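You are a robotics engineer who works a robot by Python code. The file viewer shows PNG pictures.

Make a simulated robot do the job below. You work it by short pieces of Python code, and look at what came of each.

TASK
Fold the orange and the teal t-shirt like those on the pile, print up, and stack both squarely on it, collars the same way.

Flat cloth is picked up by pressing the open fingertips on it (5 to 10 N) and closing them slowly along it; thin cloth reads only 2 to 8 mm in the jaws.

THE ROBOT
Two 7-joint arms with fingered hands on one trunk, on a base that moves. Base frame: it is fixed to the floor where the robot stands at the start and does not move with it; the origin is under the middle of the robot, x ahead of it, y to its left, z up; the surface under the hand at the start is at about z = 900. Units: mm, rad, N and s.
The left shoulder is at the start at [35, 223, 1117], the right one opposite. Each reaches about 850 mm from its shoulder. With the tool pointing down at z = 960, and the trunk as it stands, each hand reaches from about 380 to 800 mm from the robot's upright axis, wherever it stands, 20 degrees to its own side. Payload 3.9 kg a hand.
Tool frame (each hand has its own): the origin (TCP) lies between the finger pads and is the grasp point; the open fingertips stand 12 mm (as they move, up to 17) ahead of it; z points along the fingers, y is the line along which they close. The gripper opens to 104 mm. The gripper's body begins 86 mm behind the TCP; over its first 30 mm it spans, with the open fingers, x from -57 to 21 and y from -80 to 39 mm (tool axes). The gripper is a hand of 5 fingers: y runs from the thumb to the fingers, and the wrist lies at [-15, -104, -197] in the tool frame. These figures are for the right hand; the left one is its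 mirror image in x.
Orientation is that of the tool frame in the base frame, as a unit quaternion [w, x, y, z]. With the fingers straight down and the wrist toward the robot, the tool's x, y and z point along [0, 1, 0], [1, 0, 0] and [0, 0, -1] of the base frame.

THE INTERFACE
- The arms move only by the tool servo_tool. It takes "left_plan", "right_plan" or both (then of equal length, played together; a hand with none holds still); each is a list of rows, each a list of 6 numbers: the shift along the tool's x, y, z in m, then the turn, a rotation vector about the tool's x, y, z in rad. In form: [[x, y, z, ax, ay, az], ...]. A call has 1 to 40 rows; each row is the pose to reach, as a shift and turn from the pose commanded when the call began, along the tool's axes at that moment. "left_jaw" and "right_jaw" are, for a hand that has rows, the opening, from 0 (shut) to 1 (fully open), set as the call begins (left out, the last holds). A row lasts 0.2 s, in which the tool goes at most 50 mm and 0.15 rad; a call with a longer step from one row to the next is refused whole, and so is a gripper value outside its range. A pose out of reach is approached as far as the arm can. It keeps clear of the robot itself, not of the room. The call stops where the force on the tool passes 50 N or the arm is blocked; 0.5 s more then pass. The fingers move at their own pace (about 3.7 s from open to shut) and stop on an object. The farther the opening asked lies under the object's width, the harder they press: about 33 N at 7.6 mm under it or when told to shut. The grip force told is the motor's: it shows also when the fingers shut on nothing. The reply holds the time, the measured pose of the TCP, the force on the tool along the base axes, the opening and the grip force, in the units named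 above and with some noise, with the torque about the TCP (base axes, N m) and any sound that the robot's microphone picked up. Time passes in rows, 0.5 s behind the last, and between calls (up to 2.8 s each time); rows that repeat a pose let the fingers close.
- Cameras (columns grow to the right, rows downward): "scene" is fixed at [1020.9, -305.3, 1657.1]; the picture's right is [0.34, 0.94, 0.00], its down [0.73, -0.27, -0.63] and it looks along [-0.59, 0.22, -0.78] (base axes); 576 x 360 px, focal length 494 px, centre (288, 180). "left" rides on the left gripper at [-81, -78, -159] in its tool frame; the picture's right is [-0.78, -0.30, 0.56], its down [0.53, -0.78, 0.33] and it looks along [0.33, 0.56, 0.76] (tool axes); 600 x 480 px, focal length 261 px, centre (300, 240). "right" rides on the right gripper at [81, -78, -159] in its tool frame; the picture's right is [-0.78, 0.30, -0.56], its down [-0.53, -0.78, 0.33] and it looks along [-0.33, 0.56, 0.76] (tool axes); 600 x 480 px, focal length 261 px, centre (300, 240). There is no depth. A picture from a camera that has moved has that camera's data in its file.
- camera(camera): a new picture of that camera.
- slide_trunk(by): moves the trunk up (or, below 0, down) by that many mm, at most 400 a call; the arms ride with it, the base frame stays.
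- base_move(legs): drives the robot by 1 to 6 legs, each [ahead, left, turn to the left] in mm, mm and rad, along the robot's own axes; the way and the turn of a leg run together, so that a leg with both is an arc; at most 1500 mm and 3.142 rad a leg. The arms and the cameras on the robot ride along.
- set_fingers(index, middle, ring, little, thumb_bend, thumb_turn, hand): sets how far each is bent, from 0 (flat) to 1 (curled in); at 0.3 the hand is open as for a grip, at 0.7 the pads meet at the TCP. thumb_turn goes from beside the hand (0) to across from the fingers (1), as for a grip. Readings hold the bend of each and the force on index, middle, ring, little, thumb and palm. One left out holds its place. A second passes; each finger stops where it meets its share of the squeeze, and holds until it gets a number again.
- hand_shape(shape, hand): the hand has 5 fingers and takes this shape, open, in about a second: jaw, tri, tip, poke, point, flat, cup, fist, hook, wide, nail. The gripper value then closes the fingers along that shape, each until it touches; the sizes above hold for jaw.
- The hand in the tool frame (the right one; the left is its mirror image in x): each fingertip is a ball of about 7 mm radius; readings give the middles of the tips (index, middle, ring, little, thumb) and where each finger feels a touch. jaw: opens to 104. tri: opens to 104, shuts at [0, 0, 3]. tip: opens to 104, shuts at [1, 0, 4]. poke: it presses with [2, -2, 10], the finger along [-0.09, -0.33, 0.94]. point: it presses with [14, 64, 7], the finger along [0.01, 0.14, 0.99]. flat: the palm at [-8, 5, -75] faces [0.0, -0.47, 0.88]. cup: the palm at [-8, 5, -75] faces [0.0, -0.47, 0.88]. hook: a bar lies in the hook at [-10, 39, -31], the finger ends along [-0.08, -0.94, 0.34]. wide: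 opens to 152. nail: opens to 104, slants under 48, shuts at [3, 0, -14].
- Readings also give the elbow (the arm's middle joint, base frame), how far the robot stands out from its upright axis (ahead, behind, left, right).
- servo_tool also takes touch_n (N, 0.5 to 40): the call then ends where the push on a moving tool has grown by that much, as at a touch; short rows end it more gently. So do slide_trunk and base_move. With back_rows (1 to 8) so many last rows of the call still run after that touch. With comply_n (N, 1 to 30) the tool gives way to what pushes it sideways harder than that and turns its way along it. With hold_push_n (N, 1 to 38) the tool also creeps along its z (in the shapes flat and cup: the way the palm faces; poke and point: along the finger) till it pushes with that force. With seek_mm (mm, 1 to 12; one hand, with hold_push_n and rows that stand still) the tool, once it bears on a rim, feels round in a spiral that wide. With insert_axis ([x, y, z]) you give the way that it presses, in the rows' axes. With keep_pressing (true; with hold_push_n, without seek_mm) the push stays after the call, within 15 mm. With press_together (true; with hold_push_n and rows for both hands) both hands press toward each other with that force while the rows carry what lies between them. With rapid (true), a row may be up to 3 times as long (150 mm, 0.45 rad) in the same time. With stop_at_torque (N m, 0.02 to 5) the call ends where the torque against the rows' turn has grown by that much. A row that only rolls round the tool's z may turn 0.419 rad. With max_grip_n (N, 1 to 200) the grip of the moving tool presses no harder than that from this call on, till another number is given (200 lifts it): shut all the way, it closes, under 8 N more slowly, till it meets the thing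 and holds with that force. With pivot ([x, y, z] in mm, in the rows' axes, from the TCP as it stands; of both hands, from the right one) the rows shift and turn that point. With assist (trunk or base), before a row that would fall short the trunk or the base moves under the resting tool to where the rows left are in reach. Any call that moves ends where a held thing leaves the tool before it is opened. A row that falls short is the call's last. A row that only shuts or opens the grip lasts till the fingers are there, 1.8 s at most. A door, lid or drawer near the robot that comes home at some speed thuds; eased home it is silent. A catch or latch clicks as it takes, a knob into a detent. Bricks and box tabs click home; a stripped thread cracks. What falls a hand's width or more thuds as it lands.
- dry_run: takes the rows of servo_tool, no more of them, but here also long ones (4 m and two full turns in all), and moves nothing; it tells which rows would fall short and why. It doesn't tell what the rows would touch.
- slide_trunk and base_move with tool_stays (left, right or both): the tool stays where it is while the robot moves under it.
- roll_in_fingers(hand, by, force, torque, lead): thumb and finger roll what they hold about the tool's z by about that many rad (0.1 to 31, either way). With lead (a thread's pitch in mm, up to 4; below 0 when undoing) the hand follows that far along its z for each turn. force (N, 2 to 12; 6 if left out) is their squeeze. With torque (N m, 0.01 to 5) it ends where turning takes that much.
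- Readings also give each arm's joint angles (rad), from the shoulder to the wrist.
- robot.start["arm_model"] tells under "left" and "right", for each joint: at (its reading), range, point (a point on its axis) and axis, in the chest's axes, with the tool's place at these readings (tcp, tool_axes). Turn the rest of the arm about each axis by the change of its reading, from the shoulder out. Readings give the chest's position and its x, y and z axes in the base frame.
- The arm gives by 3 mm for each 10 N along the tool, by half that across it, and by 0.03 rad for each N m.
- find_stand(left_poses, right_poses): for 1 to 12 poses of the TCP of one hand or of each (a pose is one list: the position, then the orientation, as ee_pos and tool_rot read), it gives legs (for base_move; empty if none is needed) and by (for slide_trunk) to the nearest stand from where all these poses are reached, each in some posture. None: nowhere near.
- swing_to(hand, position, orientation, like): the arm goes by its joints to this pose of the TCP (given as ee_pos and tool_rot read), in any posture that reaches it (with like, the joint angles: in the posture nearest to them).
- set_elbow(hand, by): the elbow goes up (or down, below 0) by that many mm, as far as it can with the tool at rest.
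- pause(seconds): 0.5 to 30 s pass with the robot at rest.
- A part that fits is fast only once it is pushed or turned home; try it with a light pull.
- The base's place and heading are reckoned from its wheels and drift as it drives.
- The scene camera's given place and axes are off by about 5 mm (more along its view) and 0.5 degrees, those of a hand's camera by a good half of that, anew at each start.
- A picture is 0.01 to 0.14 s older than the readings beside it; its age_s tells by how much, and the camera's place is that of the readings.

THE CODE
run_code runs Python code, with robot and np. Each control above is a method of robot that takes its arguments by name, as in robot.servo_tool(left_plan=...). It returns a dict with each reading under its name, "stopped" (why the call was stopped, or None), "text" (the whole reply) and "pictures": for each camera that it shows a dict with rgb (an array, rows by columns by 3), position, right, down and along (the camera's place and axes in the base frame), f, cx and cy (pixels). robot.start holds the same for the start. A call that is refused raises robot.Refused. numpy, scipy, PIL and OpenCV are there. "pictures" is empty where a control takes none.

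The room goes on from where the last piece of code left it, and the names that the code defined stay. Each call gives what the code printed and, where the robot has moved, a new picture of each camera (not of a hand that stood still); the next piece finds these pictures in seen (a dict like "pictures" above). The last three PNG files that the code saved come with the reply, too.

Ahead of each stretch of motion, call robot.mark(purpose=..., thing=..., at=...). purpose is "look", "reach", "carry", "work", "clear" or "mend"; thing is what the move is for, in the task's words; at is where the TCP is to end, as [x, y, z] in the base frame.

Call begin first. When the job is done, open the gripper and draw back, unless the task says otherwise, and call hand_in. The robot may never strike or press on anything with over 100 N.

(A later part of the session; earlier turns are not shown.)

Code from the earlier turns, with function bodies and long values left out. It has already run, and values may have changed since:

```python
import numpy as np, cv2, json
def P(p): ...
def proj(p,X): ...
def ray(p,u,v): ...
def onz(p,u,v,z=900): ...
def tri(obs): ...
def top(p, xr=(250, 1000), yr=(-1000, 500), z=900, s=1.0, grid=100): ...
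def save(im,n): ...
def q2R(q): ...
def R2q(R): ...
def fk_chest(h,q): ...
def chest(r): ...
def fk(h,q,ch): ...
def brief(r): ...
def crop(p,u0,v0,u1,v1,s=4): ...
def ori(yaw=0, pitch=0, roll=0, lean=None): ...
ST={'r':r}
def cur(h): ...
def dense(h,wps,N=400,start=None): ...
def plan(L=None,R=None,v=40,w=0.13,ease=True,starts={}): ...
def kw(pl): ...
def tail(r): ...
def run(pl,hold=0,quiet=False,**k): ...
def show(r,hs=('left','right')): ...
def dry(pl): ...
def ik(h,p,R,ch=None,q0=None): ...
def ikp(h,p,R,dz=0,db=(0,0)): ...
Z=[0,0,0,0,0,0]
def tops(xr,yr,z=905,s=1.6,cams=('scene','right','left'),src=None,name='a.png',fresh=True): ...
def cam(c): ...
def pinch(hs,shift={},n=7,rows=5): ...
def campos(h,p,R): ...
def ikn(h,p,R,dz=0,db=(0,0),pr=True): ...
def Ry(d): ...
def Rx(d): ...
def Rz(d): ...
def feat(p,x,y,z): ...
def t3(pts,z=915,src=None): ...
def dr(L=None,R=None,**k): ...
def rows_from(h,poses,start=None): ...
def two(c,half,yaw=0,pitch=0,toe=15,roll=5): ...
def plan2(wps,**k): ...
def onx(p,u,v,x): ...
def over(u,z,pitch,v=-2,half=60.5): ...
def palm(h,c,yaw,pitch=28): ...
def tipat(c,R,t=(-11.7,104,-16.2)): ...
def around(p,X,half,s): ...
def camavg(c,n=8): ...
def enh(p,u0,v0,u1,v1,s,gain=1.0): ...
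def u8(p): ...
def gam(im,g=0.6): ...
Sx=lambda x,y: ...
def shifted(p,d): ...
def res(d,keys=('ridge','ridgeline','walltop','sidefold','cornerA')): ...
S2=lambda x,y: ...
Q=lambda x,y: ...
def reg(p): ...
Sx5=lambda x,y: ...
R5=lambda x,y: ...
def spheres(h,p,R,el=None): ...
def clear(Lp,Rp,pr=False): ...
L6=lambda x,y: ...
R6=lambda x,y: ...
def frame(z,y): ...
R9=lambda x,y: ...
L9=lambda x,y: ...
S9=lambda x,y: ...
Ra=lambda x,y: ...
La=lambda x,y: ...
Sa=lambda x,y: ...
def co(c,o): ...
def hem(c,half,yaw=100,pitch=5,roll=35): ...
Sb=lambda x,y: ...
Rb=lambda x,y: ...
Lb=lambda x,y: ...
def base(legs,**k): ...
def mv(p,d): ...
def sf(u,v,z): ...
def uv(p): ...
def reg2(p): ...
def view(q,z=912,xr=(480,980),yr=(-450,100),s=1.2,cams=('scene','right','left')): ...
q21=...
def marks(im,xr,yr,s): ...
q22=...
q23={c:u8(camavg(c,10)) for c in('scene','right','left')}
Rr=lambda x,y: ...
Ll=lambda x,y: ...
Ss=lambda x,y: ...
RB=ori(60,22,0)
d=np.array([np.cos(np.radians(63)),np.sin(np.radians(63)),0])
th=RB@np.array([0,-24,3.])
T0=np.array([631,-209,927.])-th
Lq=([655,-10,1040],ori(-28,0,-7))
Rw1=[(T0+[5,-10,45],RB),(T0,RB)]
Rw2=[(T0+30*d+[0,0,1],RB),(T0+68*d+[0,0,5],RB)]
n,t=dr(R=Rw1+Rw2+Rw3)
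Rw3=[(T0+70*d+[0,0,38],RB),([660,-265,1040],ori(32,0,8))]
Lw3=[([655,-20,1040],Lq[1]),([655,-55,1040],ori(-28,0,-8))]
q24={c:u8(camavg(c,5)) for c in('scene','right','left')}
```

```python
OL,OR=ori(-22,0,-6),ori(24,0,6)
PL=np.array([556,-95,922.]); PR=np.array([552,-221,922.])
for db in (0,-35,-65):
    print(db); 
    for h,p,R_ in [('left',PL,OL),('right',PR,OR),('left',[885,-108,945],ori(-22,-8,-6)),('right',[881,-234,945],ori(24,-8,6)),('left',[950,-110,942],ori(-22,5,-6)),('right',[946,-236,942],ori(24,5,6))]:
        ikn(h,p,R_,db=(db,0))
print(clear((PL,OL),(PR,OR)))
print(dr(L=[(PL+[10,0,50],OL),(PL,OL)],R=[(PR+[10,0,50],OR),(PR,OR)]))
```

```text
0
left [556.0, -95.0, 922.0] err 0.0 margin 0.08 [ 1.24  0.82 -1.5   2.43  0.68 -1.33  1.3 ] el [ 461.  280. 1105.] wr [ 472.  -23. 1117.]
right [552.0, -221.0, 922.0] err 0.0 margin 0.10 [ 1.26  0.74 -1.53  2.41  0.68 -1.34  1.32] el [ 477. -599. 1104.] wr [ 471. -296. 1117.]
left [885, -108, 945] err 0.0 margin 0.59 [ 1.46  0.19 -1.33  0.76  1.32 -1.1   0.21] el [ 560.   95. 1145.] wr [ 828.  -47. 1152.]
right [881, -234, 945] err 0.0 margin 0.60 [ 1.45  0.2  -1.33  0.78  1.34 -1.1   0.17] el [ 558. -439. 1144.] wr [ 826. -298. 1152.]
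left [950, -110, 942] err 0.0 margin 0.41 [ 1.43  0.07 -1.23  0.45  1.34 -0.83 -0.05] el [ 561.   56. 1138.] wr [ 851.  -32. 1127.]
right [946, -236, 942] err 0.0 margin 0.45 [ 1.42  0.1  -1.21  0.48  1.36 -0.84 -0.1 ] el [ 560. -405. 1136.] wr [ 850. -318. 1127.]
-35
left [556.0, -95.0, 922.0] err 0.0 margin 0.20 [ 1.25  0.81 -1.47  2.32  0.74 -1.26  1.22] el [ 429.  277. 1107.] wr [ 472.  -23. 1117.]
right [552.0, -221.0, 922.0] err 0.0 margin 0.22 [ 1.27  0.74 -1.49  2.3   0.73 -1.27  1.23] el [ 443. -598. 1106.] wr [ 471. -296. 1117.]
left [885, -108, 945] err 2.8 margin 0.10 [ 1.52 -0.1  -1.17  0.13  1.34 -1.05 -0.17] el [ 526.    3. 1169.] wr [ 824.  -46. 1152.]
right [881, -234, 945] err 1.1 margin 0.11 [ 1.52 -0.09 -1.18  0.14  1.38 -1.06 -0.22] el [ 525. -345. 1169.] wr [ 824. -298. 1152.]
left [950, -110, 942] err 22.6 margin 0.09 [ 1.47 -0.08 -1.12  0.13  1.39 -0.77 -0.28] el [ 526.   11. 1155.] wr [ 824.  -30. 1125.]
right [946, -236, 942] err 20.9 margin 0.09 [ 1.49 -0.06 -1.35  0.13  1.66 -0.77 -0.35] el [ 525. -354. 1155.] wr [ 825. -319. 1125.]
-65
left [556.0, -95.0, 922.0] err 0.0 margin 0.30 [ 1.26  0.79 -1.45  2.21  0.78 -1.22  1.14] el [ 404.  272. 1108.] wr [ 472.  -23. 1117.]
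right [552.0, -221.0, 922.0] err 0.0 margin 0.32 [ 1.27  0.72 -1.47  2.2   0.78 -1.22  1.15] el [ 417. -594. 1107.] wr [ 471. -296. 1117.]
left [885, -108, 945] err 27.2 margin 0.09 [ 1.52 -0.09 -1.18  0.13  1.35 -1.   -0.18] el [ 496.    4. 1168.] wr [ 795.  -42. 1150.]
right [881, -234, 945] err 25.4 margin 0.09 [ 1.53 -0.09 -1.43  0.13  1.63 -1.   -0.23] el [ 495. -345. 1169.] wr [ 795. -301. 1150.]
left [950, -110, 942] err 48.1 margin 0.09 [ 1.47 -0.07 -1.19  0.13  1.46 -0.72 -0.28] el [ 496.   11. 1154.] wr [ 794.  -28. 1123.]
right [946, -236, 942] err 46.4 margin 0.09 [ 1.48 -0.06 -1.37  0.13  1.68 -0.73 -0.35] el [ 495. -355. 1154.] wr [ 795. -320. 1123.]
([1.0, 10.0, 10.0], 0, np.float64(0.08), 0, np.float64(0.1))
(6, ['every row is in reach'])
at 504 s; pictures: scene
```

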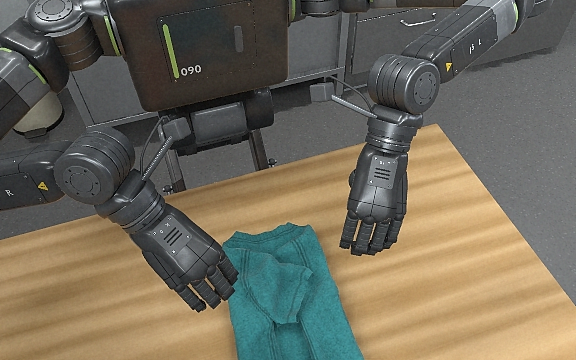

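```python
OL,OR=ori(-26,3,-6),ori(26,3,6)
PL=np.array([559,-96,924.]); PR=np.array([554,-220,924.])
Lw=[(PL+[25,10,65],OL),(PL+[0,0,22],OL),(PL,OL)]; Rw=[(PR+[25,-10,65],OR),(PR+[0,0,22],OR),(PR,OR)]
n,t=dr(L=Lw,R=Rw); print(n,t,clear((PL,OL),(PR,OR)))
if all('short' not in x for x in t):
    robot.mark(purpose='reach',thing='teal t-shirt (shoulder corners)',at=[554,-220,914])
    r=run(plan(L=Lw,R=Rw,v=32),left_jaw=0.36,right_jaw=0.36)
    r=pinch(['left','right'],{'left':8,'right':8},n=8.5,rows=7)
    a,b=cur('left')[0],cur('right')[0]
    robot.mark(purpose='work',thing='teal t-shirt (fold the collar end onto the hem)',at=[881,-234,945])
    r=run(plan(L=[([a[0]+8,a[1],942],OL)],R=[([b[0]+8,b[1],942],OR)],v=15))
    q25={c:u8(camavg(c,2)) for c in('scene','right','left')}
    save(np.hstack([gam(crop(q25['right'],120,150,400,400,3),0.55),gam(crop(q25['left'],200,150,480,400,3),0.55)]),'b.png')
```

```text
5 ['every row is in reach'] ([17.0, 10.0, 10.0], 0, np.float64(0.08), 0, np.float64(0.09))
t 506.3 stopped None chest z 1190.1 [("left joints allow a turn about the tool's z of", [0.698, -1.571]), ("right joints allow a turn about the tool's z of", [1.571, -4.189])]
  left [559.2, -96.7, 923.7] F [-0.2, 1.0, 0.1] w 37.6 g 0.1 ff [0.0, 0.0, 0.0, 0.1, 0.0, 0.1] q [1.63, 0.82, -1.94, 2.44, 0.6, -1.06, 1.5] el [474.0, 279.0, 1190.0]
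  right [554.1, -219.2, 923.8] F [0.5, -0.1, -0.5] w 37.2 g 0.0 ff [0.0, 0.0, 0.0, 0.0, 0.1, 0.0] q [1.14, 0.74, -1.42, 2.42, 0.62, -1.35, 1.23] el [465.0, -602.0, 1080.0]
t 508.3 stopped None chest z 1190.2 [('left_mean force', [0.13, 1.75, 4.41]), ('left_touch', [None, None, None, None, [6.0, -29.1, 11.4]]), ('right_mean force', [0.79, -1.15, 4.76]), ("left joints allow a turn about the tool's z of", [0.698, -1.571]), ("right joints allow a turn about the tool's z of", [1.571, -4.189])]
  left [559.8, -98.3, 913.0] F [0.3, 2.1, 8.3] w 38.8 g 0.1 ff [0.0, 0.0, 0.0, 0.0, 1.6, 0.1] q [1.59, 0.81, -1.95, 2.43, 0.54, -1.06, 1.51] el [475.0, 277.0, 1180.0]
  right [554.2, -218.0, 913.4] F [0.9, -2.1, 7.6] w 37.8 g 0.0 ff [0.1, 0.0, 0.0, 0.0, 0.1, 0.1] q [1.11, 0.74, -1.44, 2.41, 0.56, -1.34, 1.23] el [462.0, -601.0, 1072.0]
t 510.3 stopped None chest z 1190.2 [('left_mean force', [0.67, 0.74, 9.14]), ('right_mean force', [2.09, 0.39, 9.14]), ("left joints allow a turn about the tool's z of", [0.698, -1.571]), ("right joints allow a turn about the tool's z of", [1.571, -4.189])]
  left [566.8, -102.1, 913.9] F [0.3, 1.5, 8.9] w 0.0 g 28.6 ff [0.1, 0.1, 0.0, 0.0, 0.1, 0.0] q [1.59, 0.8, -1.94, 2.4, 0.56, -1.05, 1.5] el [479.0, 273.0, 1181.0]
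  right [561.3, -213.9, 914.2] F [1.4, -0.6, 9.7] w 0.0 g 16.7 ff [0.1, 0.0, 0.0, 0.1, 0.1, 0.0] q [1.12, 0.72, -1.43, 2.38, 0.58, -1.33, 1.22] el [466.0, -597.0, 1073.0]
t 511.4 stopped None chest z 1190.1 [("left joints allow a turn about the tool's z of", [0.698, -1.745]), ("right joints allow a turn about the tool's z of", [1.571, -4.189])]
  left [574.8, -102.0, 937.8] F [-0.1, 0.8, 0.1] w 0.0 g 33.1 ff [0.0, 0.1, 0.1, 0.0, 0.0, 0.0] q [1.67, 0.8, -1.9, 2.39, 0.71, -1.04, 1.45] el [478.0, 274.0, 1200.0]
  right [568.7, -214.6, 936.8] F [0.5, -0.3, -0.7] w 0.0 g 33.5 ff [0.0, 0.1, 0.1, 0.0, 0.0, 0.0] q [1.17, 0.72, -1.38, 2.38, 0.68, -1.35, 1.2] el [472.0, -597.0, 1086.0]
at 512 s; pictures: scene, right, left, b.png
```

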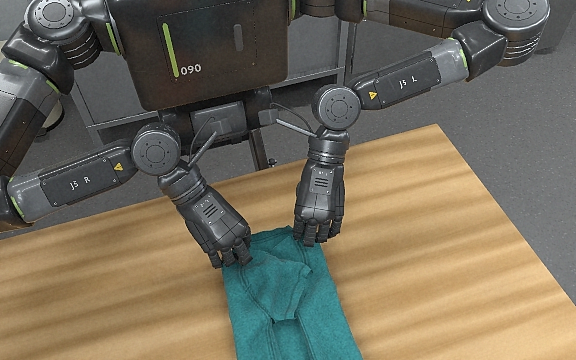

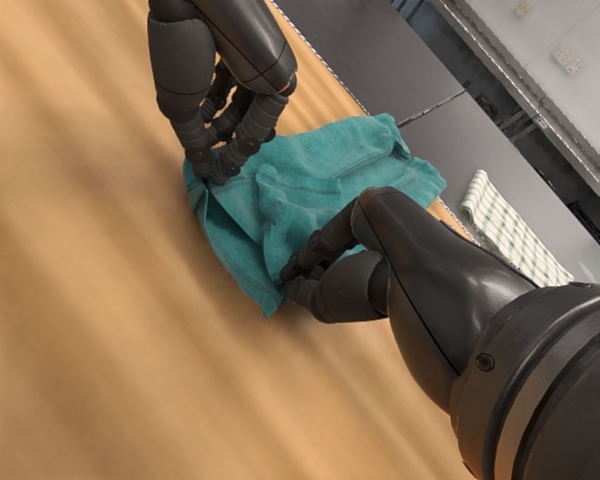

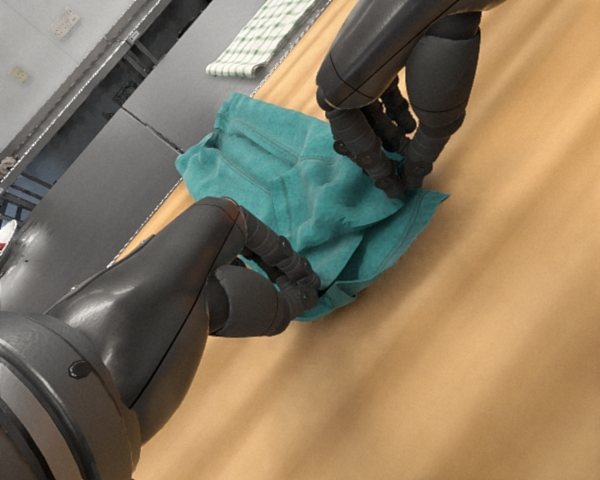

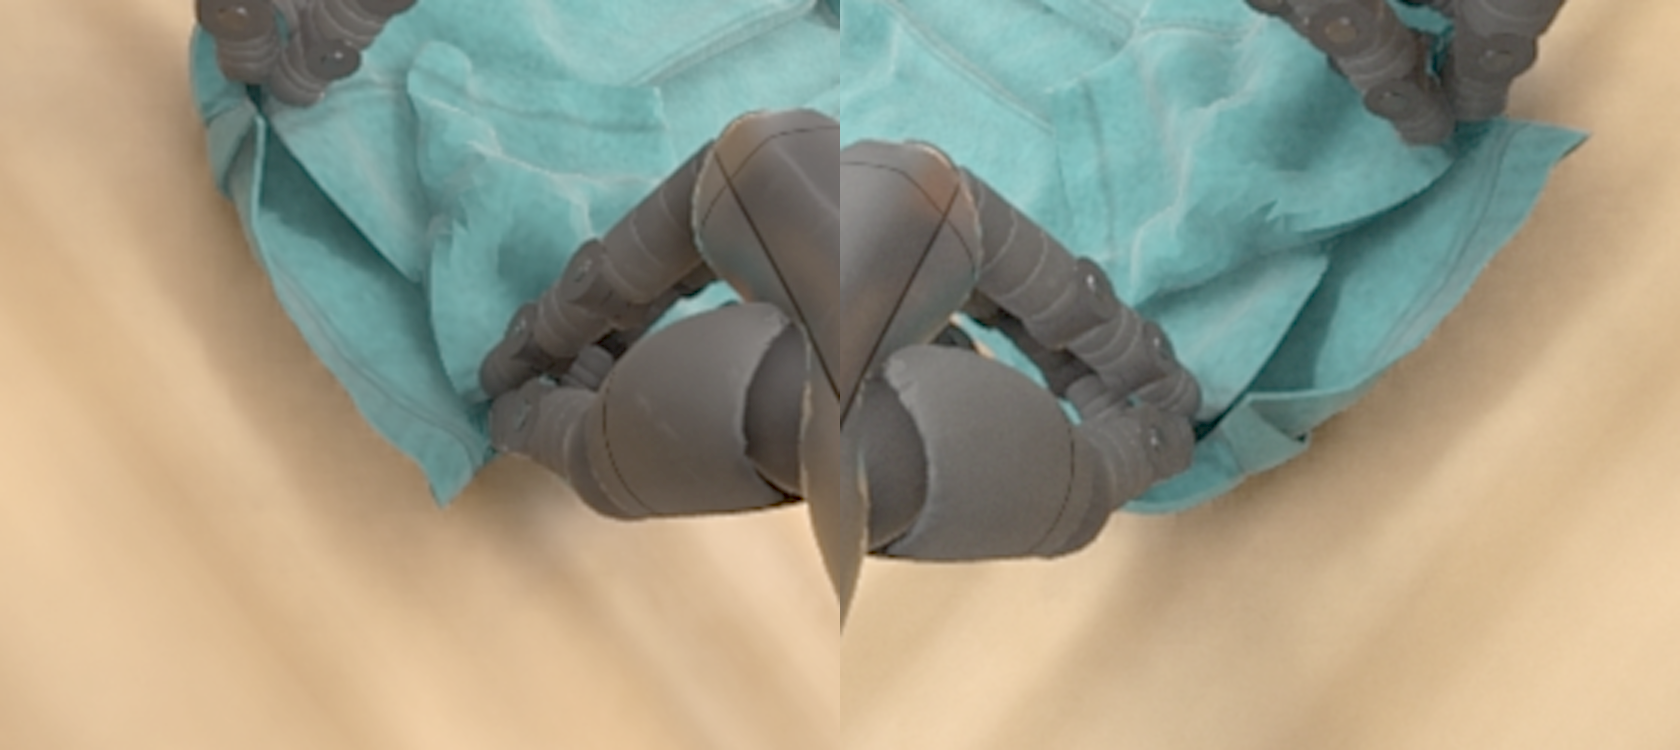

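```python
def pair(x,yc,z,pitch,half=60,dx=2.5): return (np.array([x+dx,yc+half,z]),ori(-26,pitch,-6)),(np.array([x-dx,yc-half,z]),ori(26,pitch,6))
W=[pair(598,-160,980,3,59),pair(660,-163,1028,0),pair(740,-167,1042,-4),pair(815,-169,1014,-8),pair(872,-171,956,-10)]
n,t=dr(L=[w[0] for w in W],R=[w[1] for w in W]); print(n,t)
if all('short' not in x for x in t):
    r=run(plan2(W,v=26))
    q26={c:u8(camavg(c,3)) for c in('scene','right','left')}
    view(q26,z=915,xr=(600,1000),yr=(-380,30),s=1.6)
    save(np.hstack([gam(crop(q26['right'],20,130,400,450,2.4),0.55),gam(crop(q26['left'],200,130,580,450,2.4),0.55)]),'b.png')
```

```text
10 ['every row is in reach']
t 516.2 stopped None chest z 1189.4 [("left joints allow a turn about the tool's z of", [0.349, -1.047]), ("right joints allow a turn about the tool's z of", [1.222, -0.524])]
  left [874.4, -110.3, 955.9] F [-0.4, 0.5, 0.0] w 0.0 g 33.3 ff [0.0, 0.0, 0.0, 0.0, 0.1, 0.0] q [1.62, 0.21, -1.72, 0.8, 1.71, -1.0, 0.17] el [561.0, 101.0, 1192.0]
  right [869.9, -232.2, 955.5] F [0.3, 0.0, -0.2] w 0.0 g 32.6 ff [0.0, 0.1, 0.0, 0.1, 0.1, 0.0] q [1.44, 0.21, -1.25, 0.83, 1.28, -1.19, 0.17] el [557.0, -443.0, 1143.0]
at 518 s; pictures: scene, right, left, a.png, b.png
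```

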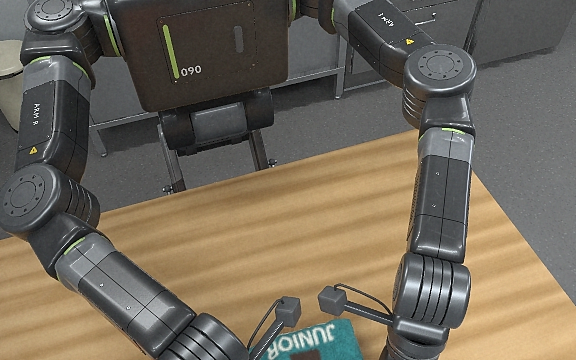

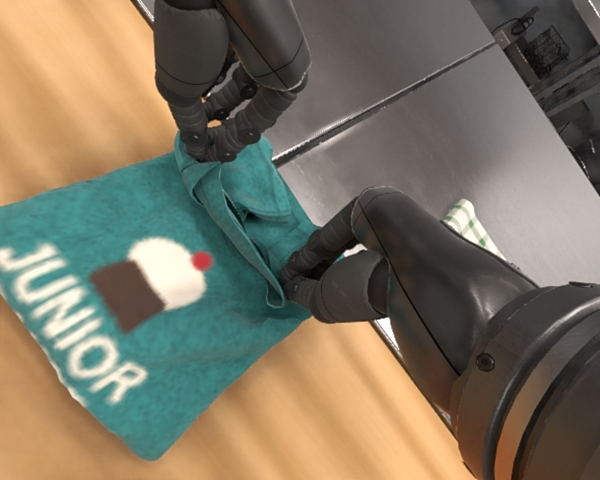

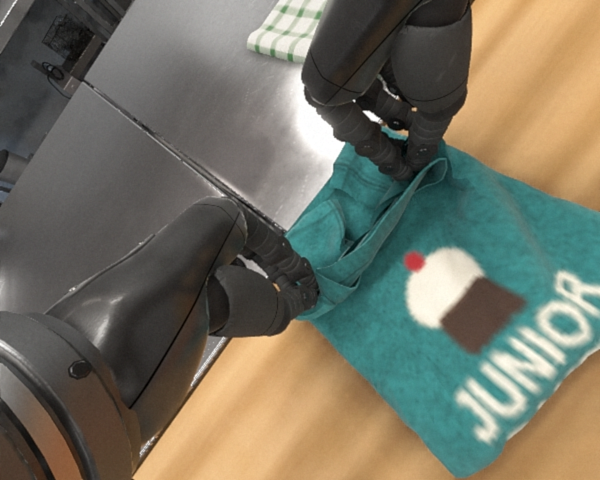

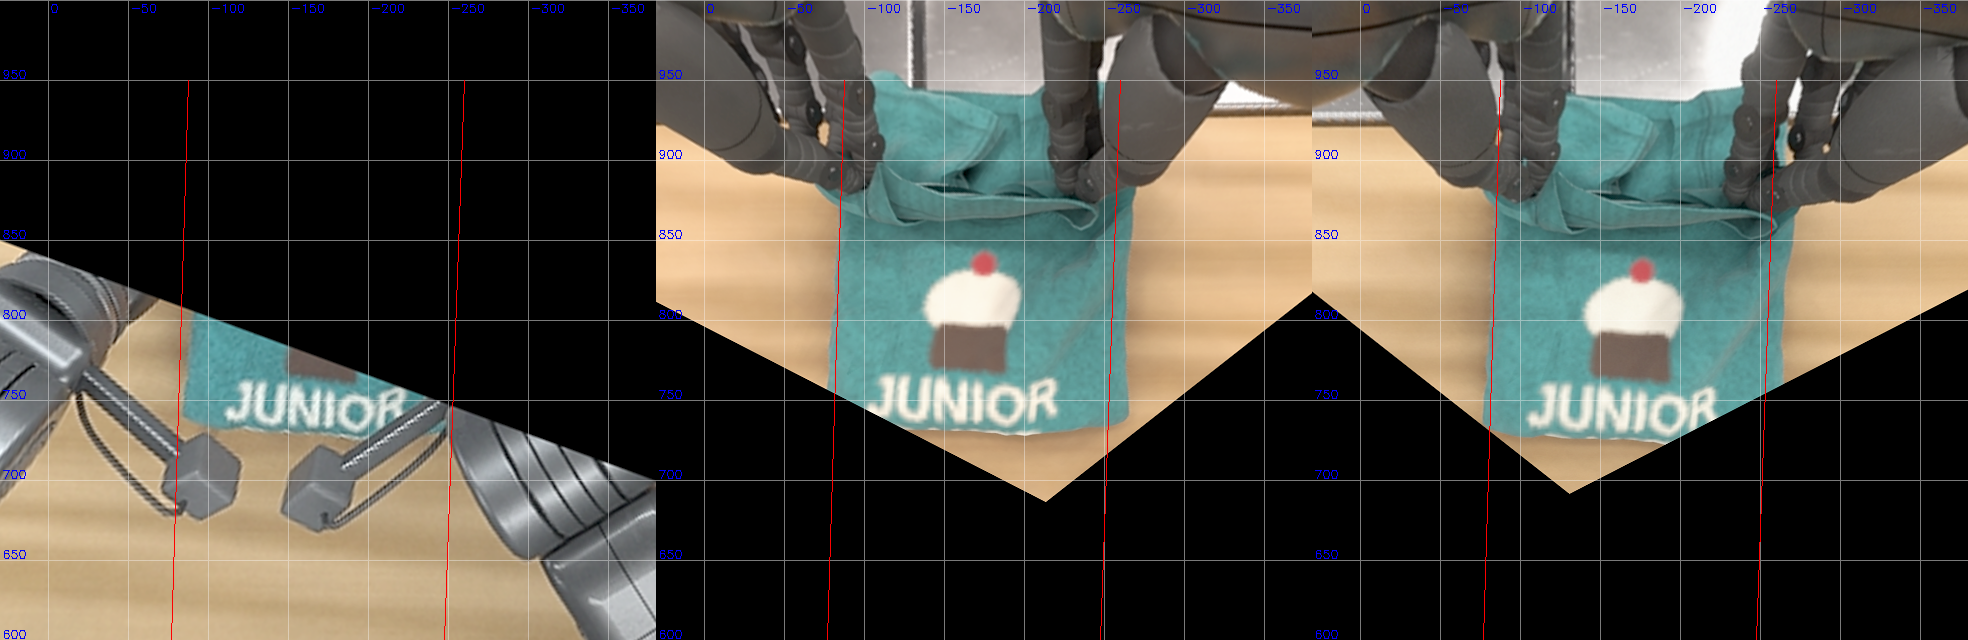

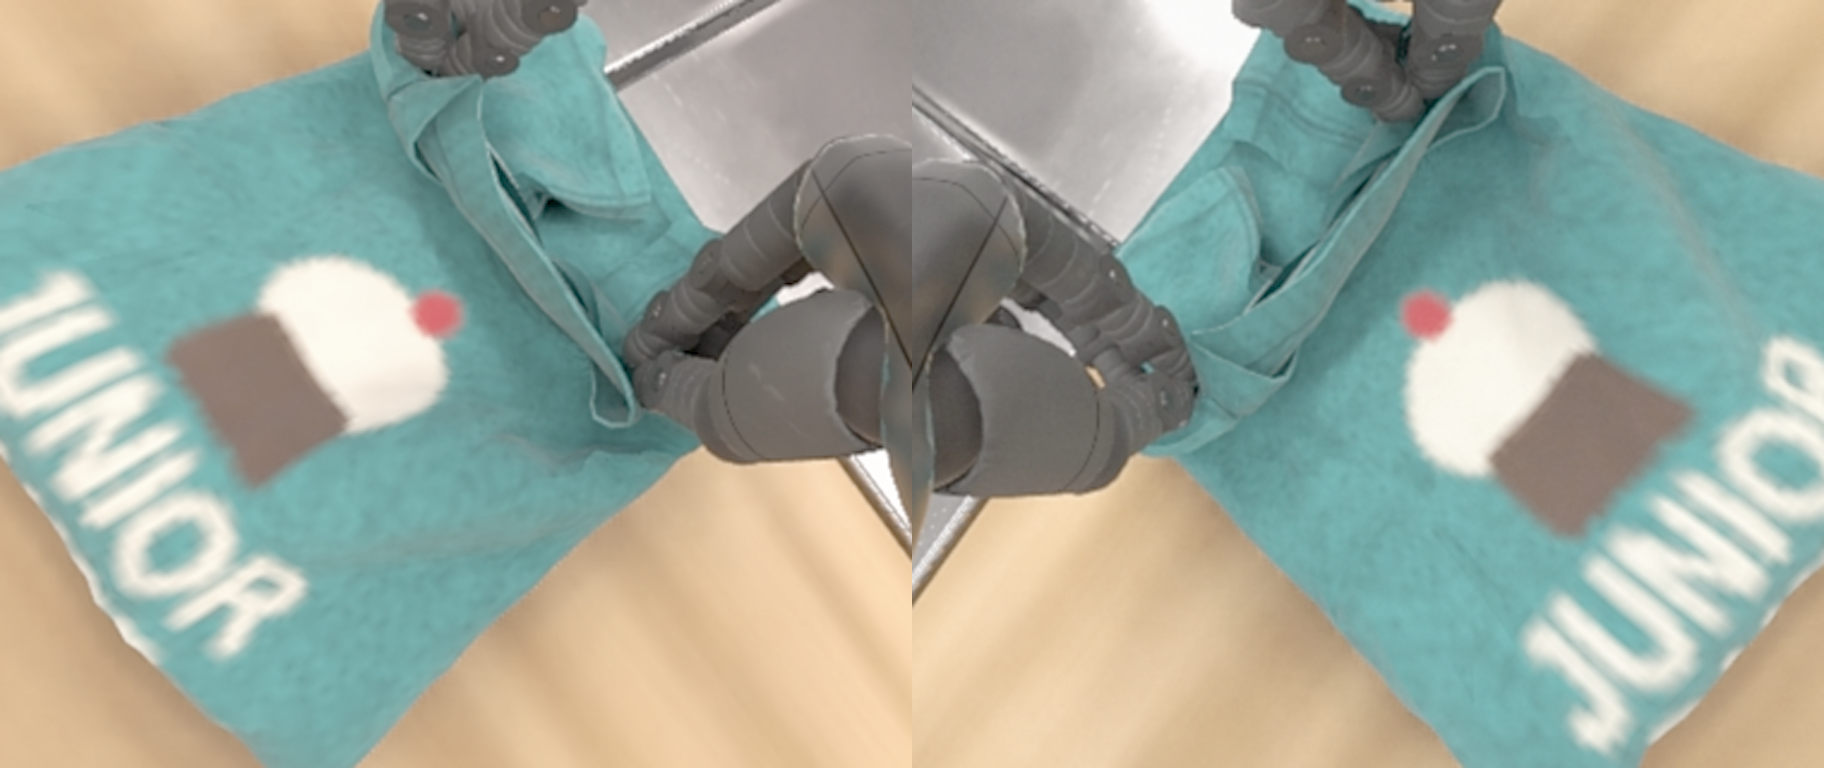

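```python
W1=[pair(885,-171,949,-11)]
def tp(xt,zt,pitch,half=50,yaw=17,roll=15):   # by the place of the thumb tips
    out=[]
    for s in (1,-1):
        R_=ori(-s*yaw,pitch,-s*roll); out.append((np.array([xt,-171+s*half,zt])-R_@np.array([0,-26,3.]),R_))
    return tuple(out)
W2=[tp(858,953,6,60,22,11),tp(868,953,14,52),tp(895,950,16),tp(922,943,17),tp(943,941,18)]
W3=[tp(945,965,16,55),pair(800,-171,1030,0,75)]
print([clear(*w)[0] for w in W2]); print([w[1][0].round().tolist() for w in W2])
W=W1+W2+W3
n,t=dr(L=[w[0] for w in W],R=[w[1] for w in W]); print(n,t)
```

```text
[[15.0, 10.0, 10.0], [23.0, 10.0, 10.0], [22.0, 10.0, 10.0], [24.0, 10.0, 10.0], [25.0, 10.0, 10.0]]
[[882.0, -222.0, 959.0], [892.0, -217.0, 962.0], [918.0, -215.0, 960.0], [945.0, -215.0, 953.0], [966.0, -215.0, 952.0]]
12 ['every row is in reach']
at 521 s; pictures: scene
```

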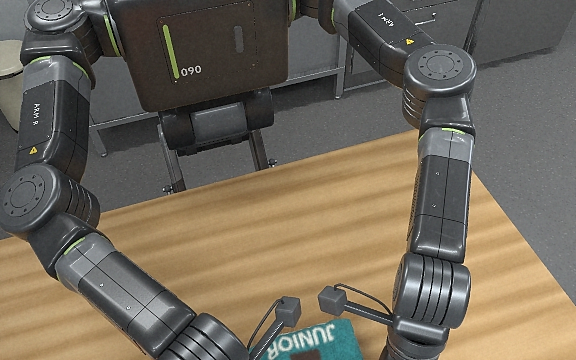

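```python
robot.mark(purpose='work',thing='teal t-shirt (lay the collar flat)',at=[966,-215,952])
r=run(plan2(W1,v=8,ease=False),quiet=True)
r=robot.servo_tool(left_plan=[Z]*2,right_plan=[Z]*2,left_jaw=0.36,right_jaw=0.36); ST['r']=r
r=run(plan2(W2,v=13,w=0.09,ease=False))
q27={c:u8(camavg(c,3)) for c in('scene','right','left')}
save(np.hstack([gam(crop(q27['right'],20,130,400,450,2.4),0.55),gam(crop(q27['left'],200,130,580,450,2.4),0.55)]),'b.png')
```

```text
t 527.3 stopped None chest z 1190.0 [("left joints allow a turn about the tool's z of", [0.0, 0.0]), ("right joints allow a turn about the tool's z of", [0.0, 0.0])]
  left [965.8, -126.9, 951.3] F [-0.1, 0.7, 0.2] w 37.4 g 0.1 ff [0.0, 0.0, 0.0, 0.0, 0.1, 0.0] q [1.46, 0.22, -1.6, 0.7, 1.65, -0.44, 0.16] el [557.0, 103.0, 1143.0]
  right [966.3, -215.3, 951.0] F [0.3, 0.0, -0.4] w 37.6 g 0.1 ff [0.1, 0.0, 0.1, 0.0, 0.0, 0.0] q [1.31, 0.18, -1.12, 0.67, 1.26, -0.61, 0.09] el [550.0, -433.0, 1105.0]
at 527 s; pictures: scene, right, left, b.png
```

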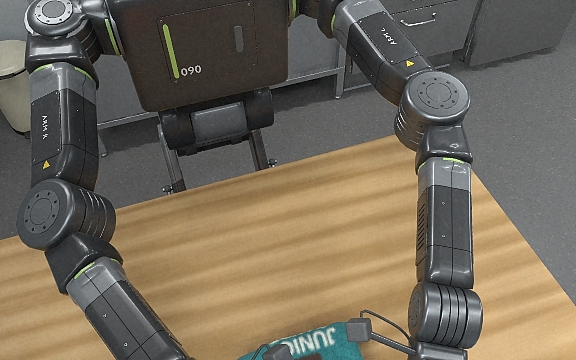

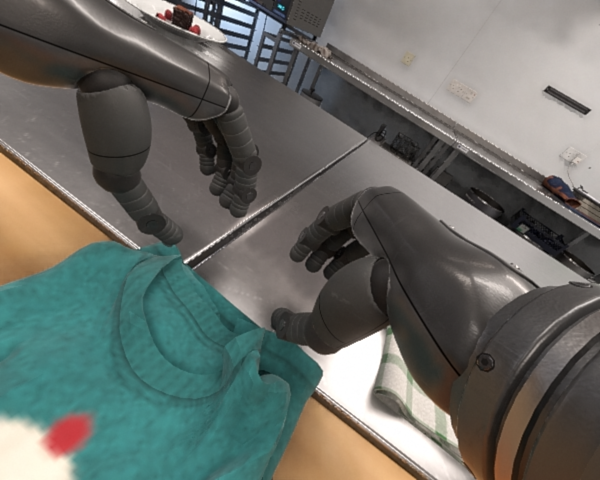

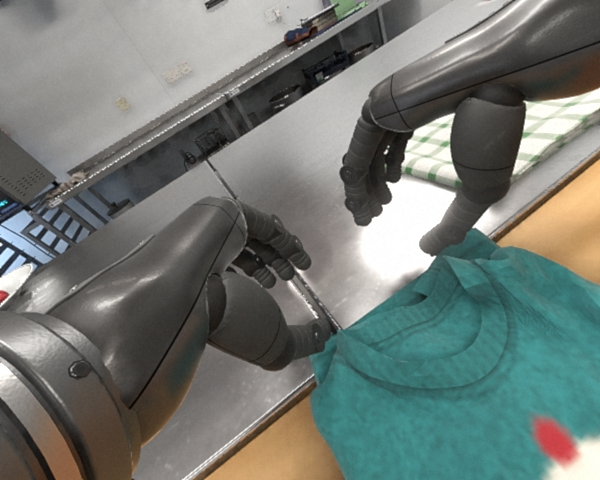

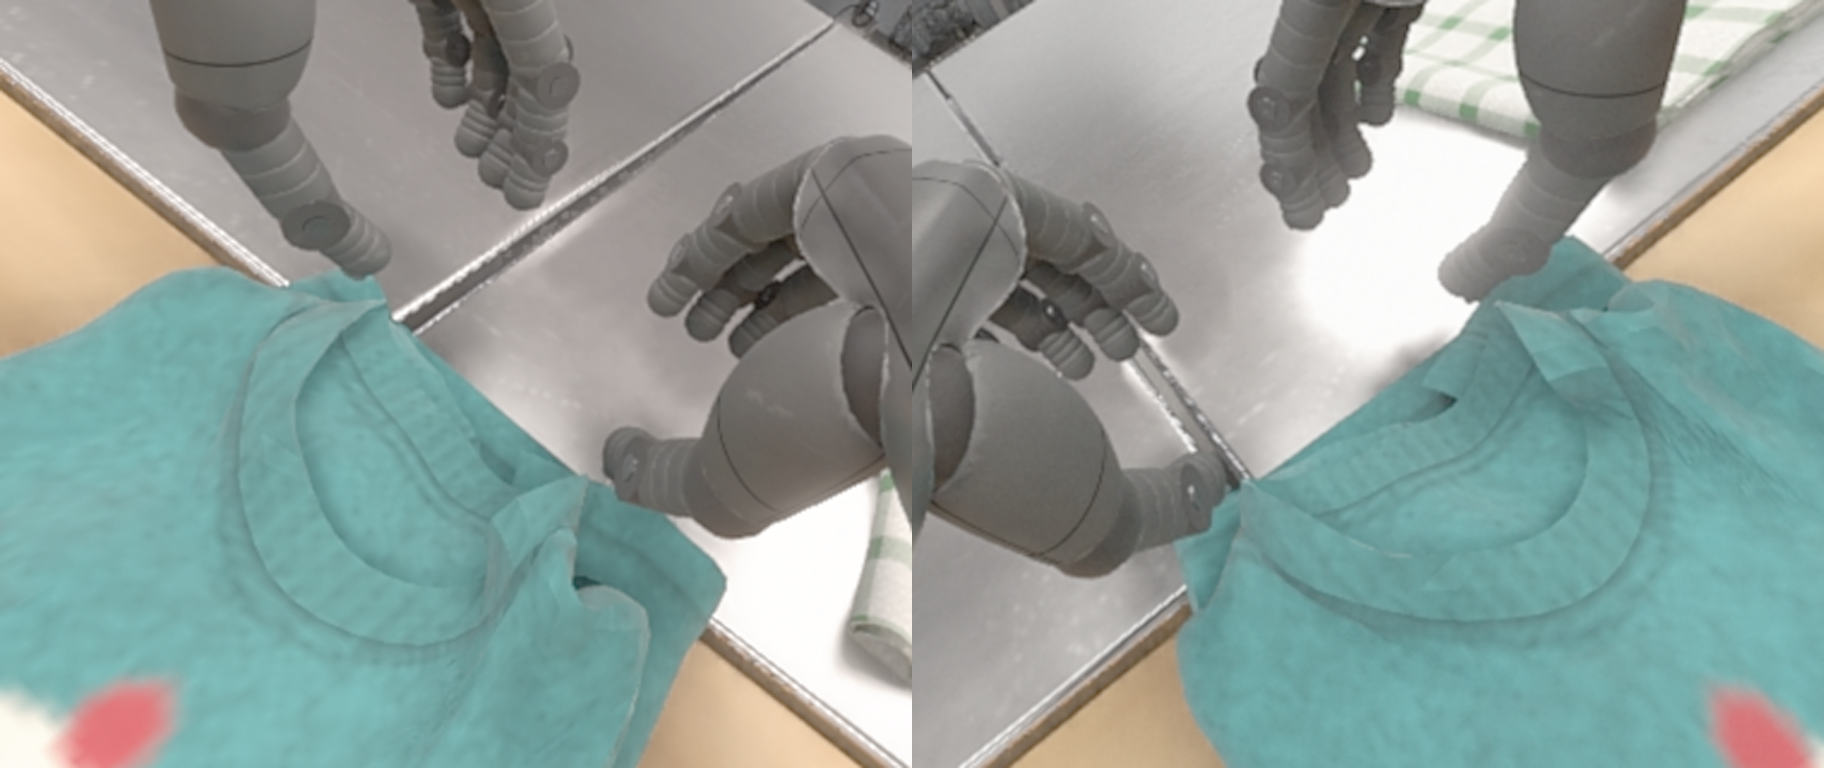

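```python
W3=[tp(942,972,16,56),pair(860,-171,1020,4,68),pair(735,-171,1020,0,66)]
n,t=dr(L=[w[0] for w in W3],R=[w[1] for w in W3]); print(n,t)
robot.mark(purpose='reach',thing='teal t-shirt (folded end)',at=[755,-233,915])
r=run(plan2(W3,v=35))
q28={c:u8(camavg(c,5)) for c in('scene','right','left')}
view(q28,z=920,xr=(680,1000),yr=(-340,-10),s=2)
save(np.hstack([gam(crop(q28['right'],60,100,400,400,2.6),0.55),gam(crop(q28['left'],200,100,540,400,2.6),0.55)]),'b.png')
```

```text
8 ['every row is in reach']
t 529.5 stopped None chest z 1189.8 [("left joints allow a turn about the tool's z of", [2.269, -2.793]), ("right joints allow a turn about the tool's z of", [2.967, -2.269])]
  left [736.6, -104.3, 1019.9] F [-0.1, 1.0, -0.1] w 37.4 g 0.0 ff [0.0, 0.0, 0.1, 0.1, 0.0, 0.0] q [1.88, 0.64, -1.85, 1.78, 1.37, -0.87, 0.85] el [503.0, 231.0, 1259.0]
  right [731.9, -237.4, 1020.1] F [0.8, -0.1, -0.6] w 37.6 g 0.1 ff [0.0, 0.0, 0.0, 0.1, 0.0, 0.1] q [1.43, 0.64, -1.27, 1.8, 1.14, -1.24, 0.74] el [508.0, -573.0, 1150.0]
at 530 s; pictures: scene, right, left, a.png, b.png
```

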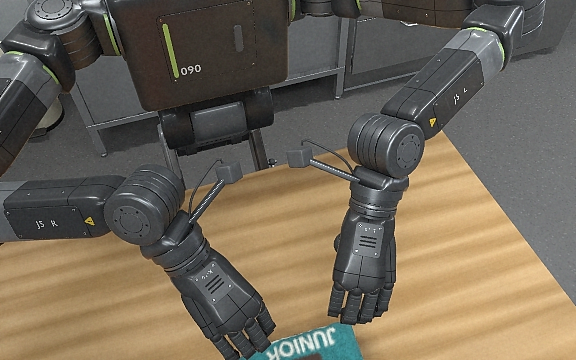

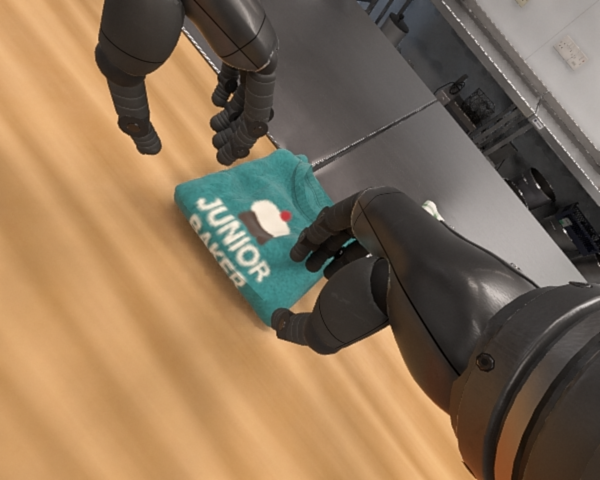

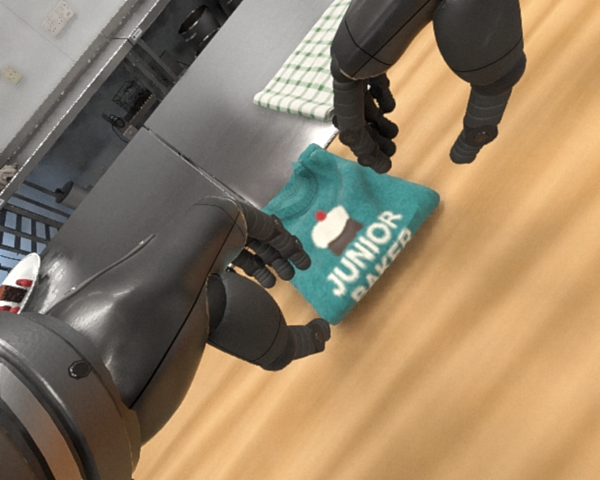

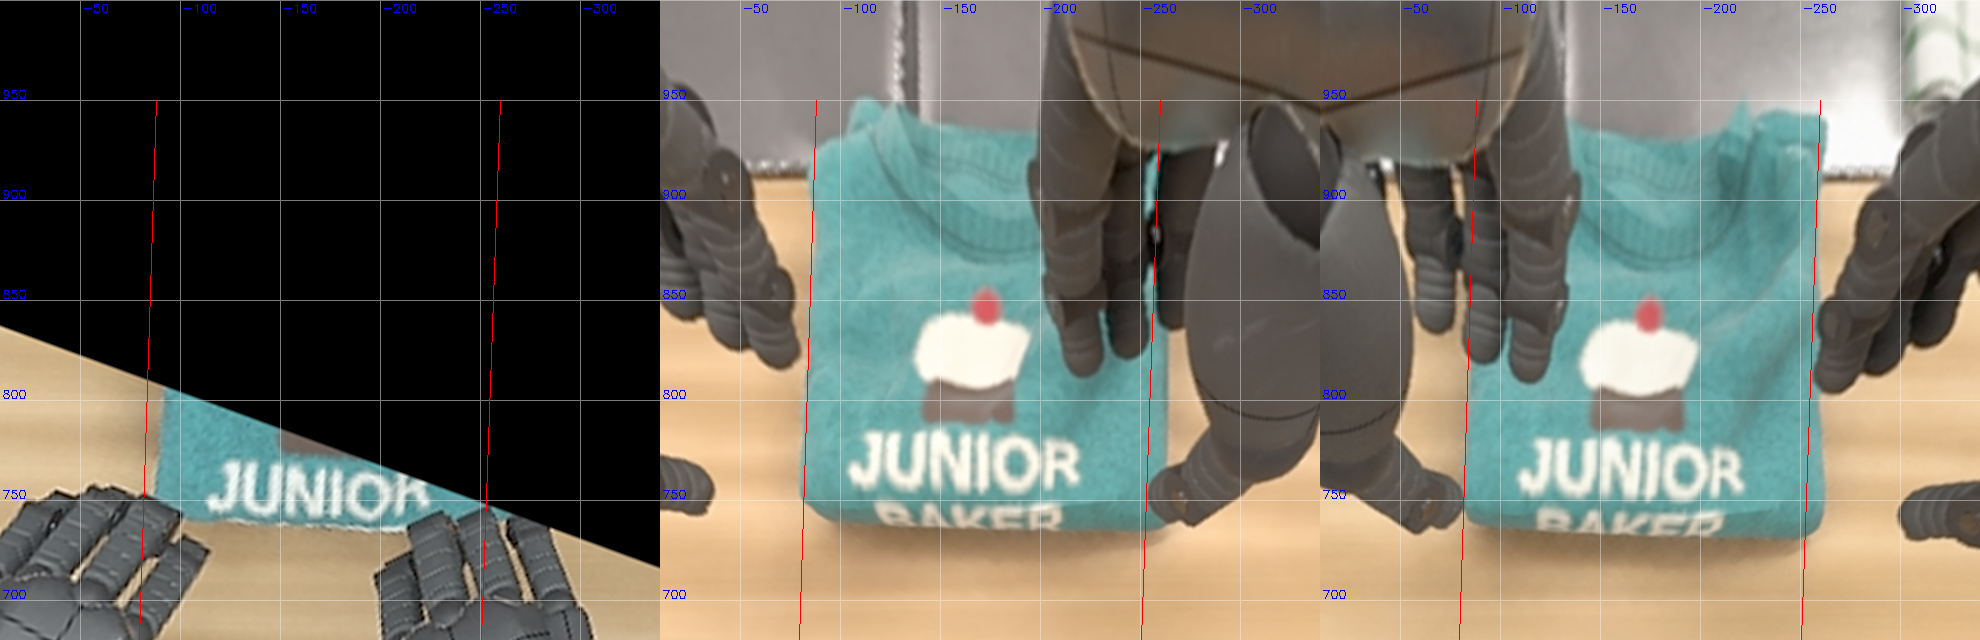

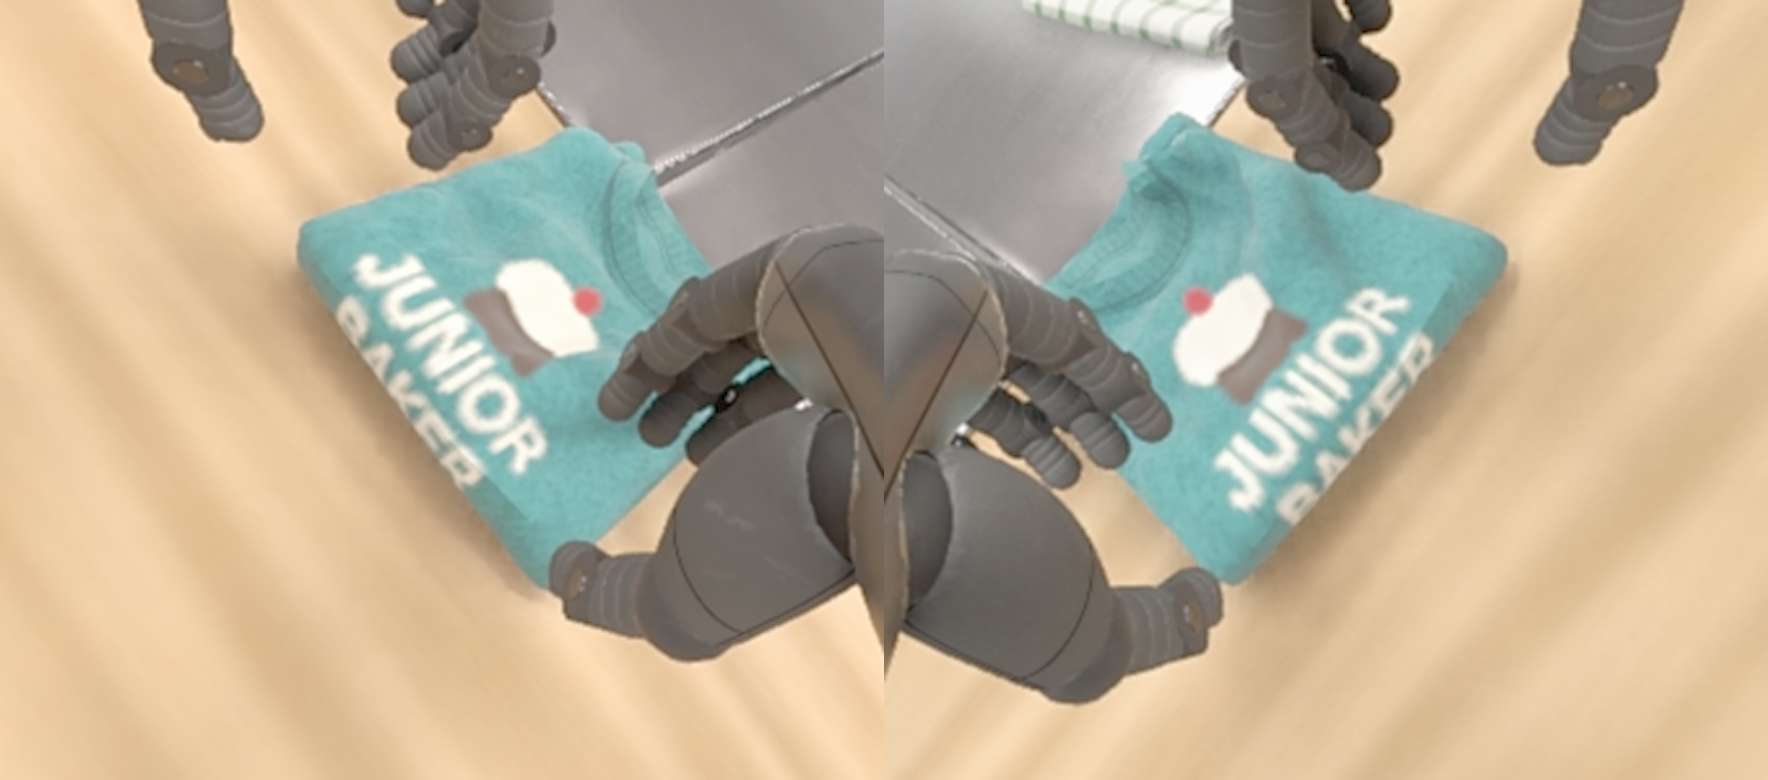

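```python
W=[two([752,-171.5,962],62.5,-2,0,21,7),two([753,-171.5,928],62.5,-2,0,21,7)]
print(clear(*W[-1]))
robot.mark(purpose='reach',thing='teal t-shirt (folded end)',at=[751,-234,915])
r=run(plan2(W,v=28))
r=pinch(['left','right'],{'left':8,'right':8},n=8.5,rows=8)
c=(cur('left')[0]+cur('right')[0])/2; print(c,np.linalg.norm(cur('left')[0]-cur('right')[0]))
robot.mark(purpose='carry',thing='teal t-shirt (to the pile)',at=[605,-885,995])
r=run(plan2([two([c[0]+4,c[1],948],60,-2,0,21,7)],v=15))
q29={c_:u8(camavg(c_,2)) for c_ in('scene','right','left')}
save(np.hstack([gam(crop(q29['right'],100,100,400,400,3),0.55),gam(crop(q29['left'],200,100,500,400,3),0.55)]),'b.png')
```

```text
([-2.0, 10.0, 10.0], 0, np.float64(0.83), 0, np.float64(0.79))
t 531.0 stopped None chest z 1188.5 [("left joints allow a turn about the tool's z of", [2.094, -2.618]), ("right joints allow a turn about the tool's z of", [2.618, -2.269])]
  left [755.4, -109.6, 928.1] F [0.0, 0.8, 0.1] w 37.4 g 0.0 ff [0.0, 0.1, 0.0, 0.0, 0.0, 0.0] q [1.7, 0.58, -1.92, 1.69, 1.15, -0.74, 1.0] el [521.0, 215.0, 1211.0]
  right [750.3, -233.7, 928.6] F [0.5, -0.5, -0.5] w 37.6 g 0.1 ff [0.1, 0.0, 0.0, 0.0, 0.0, 0.0] q [1.29, 0.6, -1.35, 1.73, 0.94, -1.11, 0.87] el [505.0, -563.0, 1106.0]
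t 533.2 stopped None chest z 1188.7 [('left_mean force', [0.09, 1.39, 4.41]), ('right_mean force', [0.7, -1.39, 4.36]), ("left joints allow a turn about the tool's z of", [0.349, -2.618]), ("right joints allow a turn about the tool's z of", [2.618, -2.269])]
  left [755.6, -110.9, 918.0] F [0.3, 2.6, 8.8] w 38.0 g 0.0 ff [0.0, 0.0, 0.1, 0.0, 0.0, 0.0] q [1.68, 0.57, -1.92, 1.68, 1.1, -0.73, 1.02] el [522.0, 214.0, 1203.0]
  right [750.6, -232.0, 918.2] F [0.3, -2.7, 7.9] w 37.4 g 0.0 ff [0.1, 0.1, 0.0, 0.0, 0.1, 0.0] q [1.26, 0.59, -1.36, 1.72, 0.9, -1.09, 0.88] el [504.0, -561.0, 1099.0]
t 535.2 stopped None chest z 1188.6 [('left_mean force', [1.73, -0.48, 8.15]), ('right_mean force', [2.39, 0.68, 9.36]), ("left joints allow a turn about the tool's z of", [0.349, -2.443]), ("right joints allow a turn about the tool's z of", [2.443, -2.094])]
  left [762.9, -115.4, 917.7] F [0.0, -1.4, 8.1] w 1.5 g 33.3 ff [0.1, 0.0, 0.1, 0.1, 0.0, 0.0] q [1.67, 0.55, -1.91, 1.65, 1.13, -0.72, 0.99] el [526.0, 207.0, 1202.0]
  right [758.1, -228.4, 918.7] F [0.9, -0.1, 8.6] w 0.0 g 33.2 ff [0.1, 0.1, 0.1, 0.0, 0.0, 0.1] q [1.27, 0.57, -1.35, 1.68, 0.92, -1.08, 0.86] el [508.0, -555.0, 1099.0]
[ 760.5 -171.9  918.2] 113.10632166240752
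t 536.7 stopped None chest z 1188.6 [("left joints allow a turn about the tool's z of", [1.92, -2.443]), ("right joints allow a turn about the tool's z of", [2.443, -2.094])]
  left [766.5, -111.0, 943.0] F [-0.2, -0.5, -0.4] w 0.0 g 32.5 ff [0.1, 0.0, 0.0, 0.0, 0.1, 0.0] q [1.72, 0.56, -1.89, 1.64, 1.23, -0.77, 0.92] el [523.0, 210.0, 1215.0]
  right [761.5, -232.5, 942.3] F [0.4, 1.0, -0.6] w 0.0 g 33.4 ff [0.1, 0.1, 0.0, 0.0, 0.0, 0.0] q [1.31, 0.57, -1.33, 1.68, 0.98, -1.13, 0.83] el [511.0, -556.0, 1111.0]
at 537 s; pictures: scene, right, left, b.png
```

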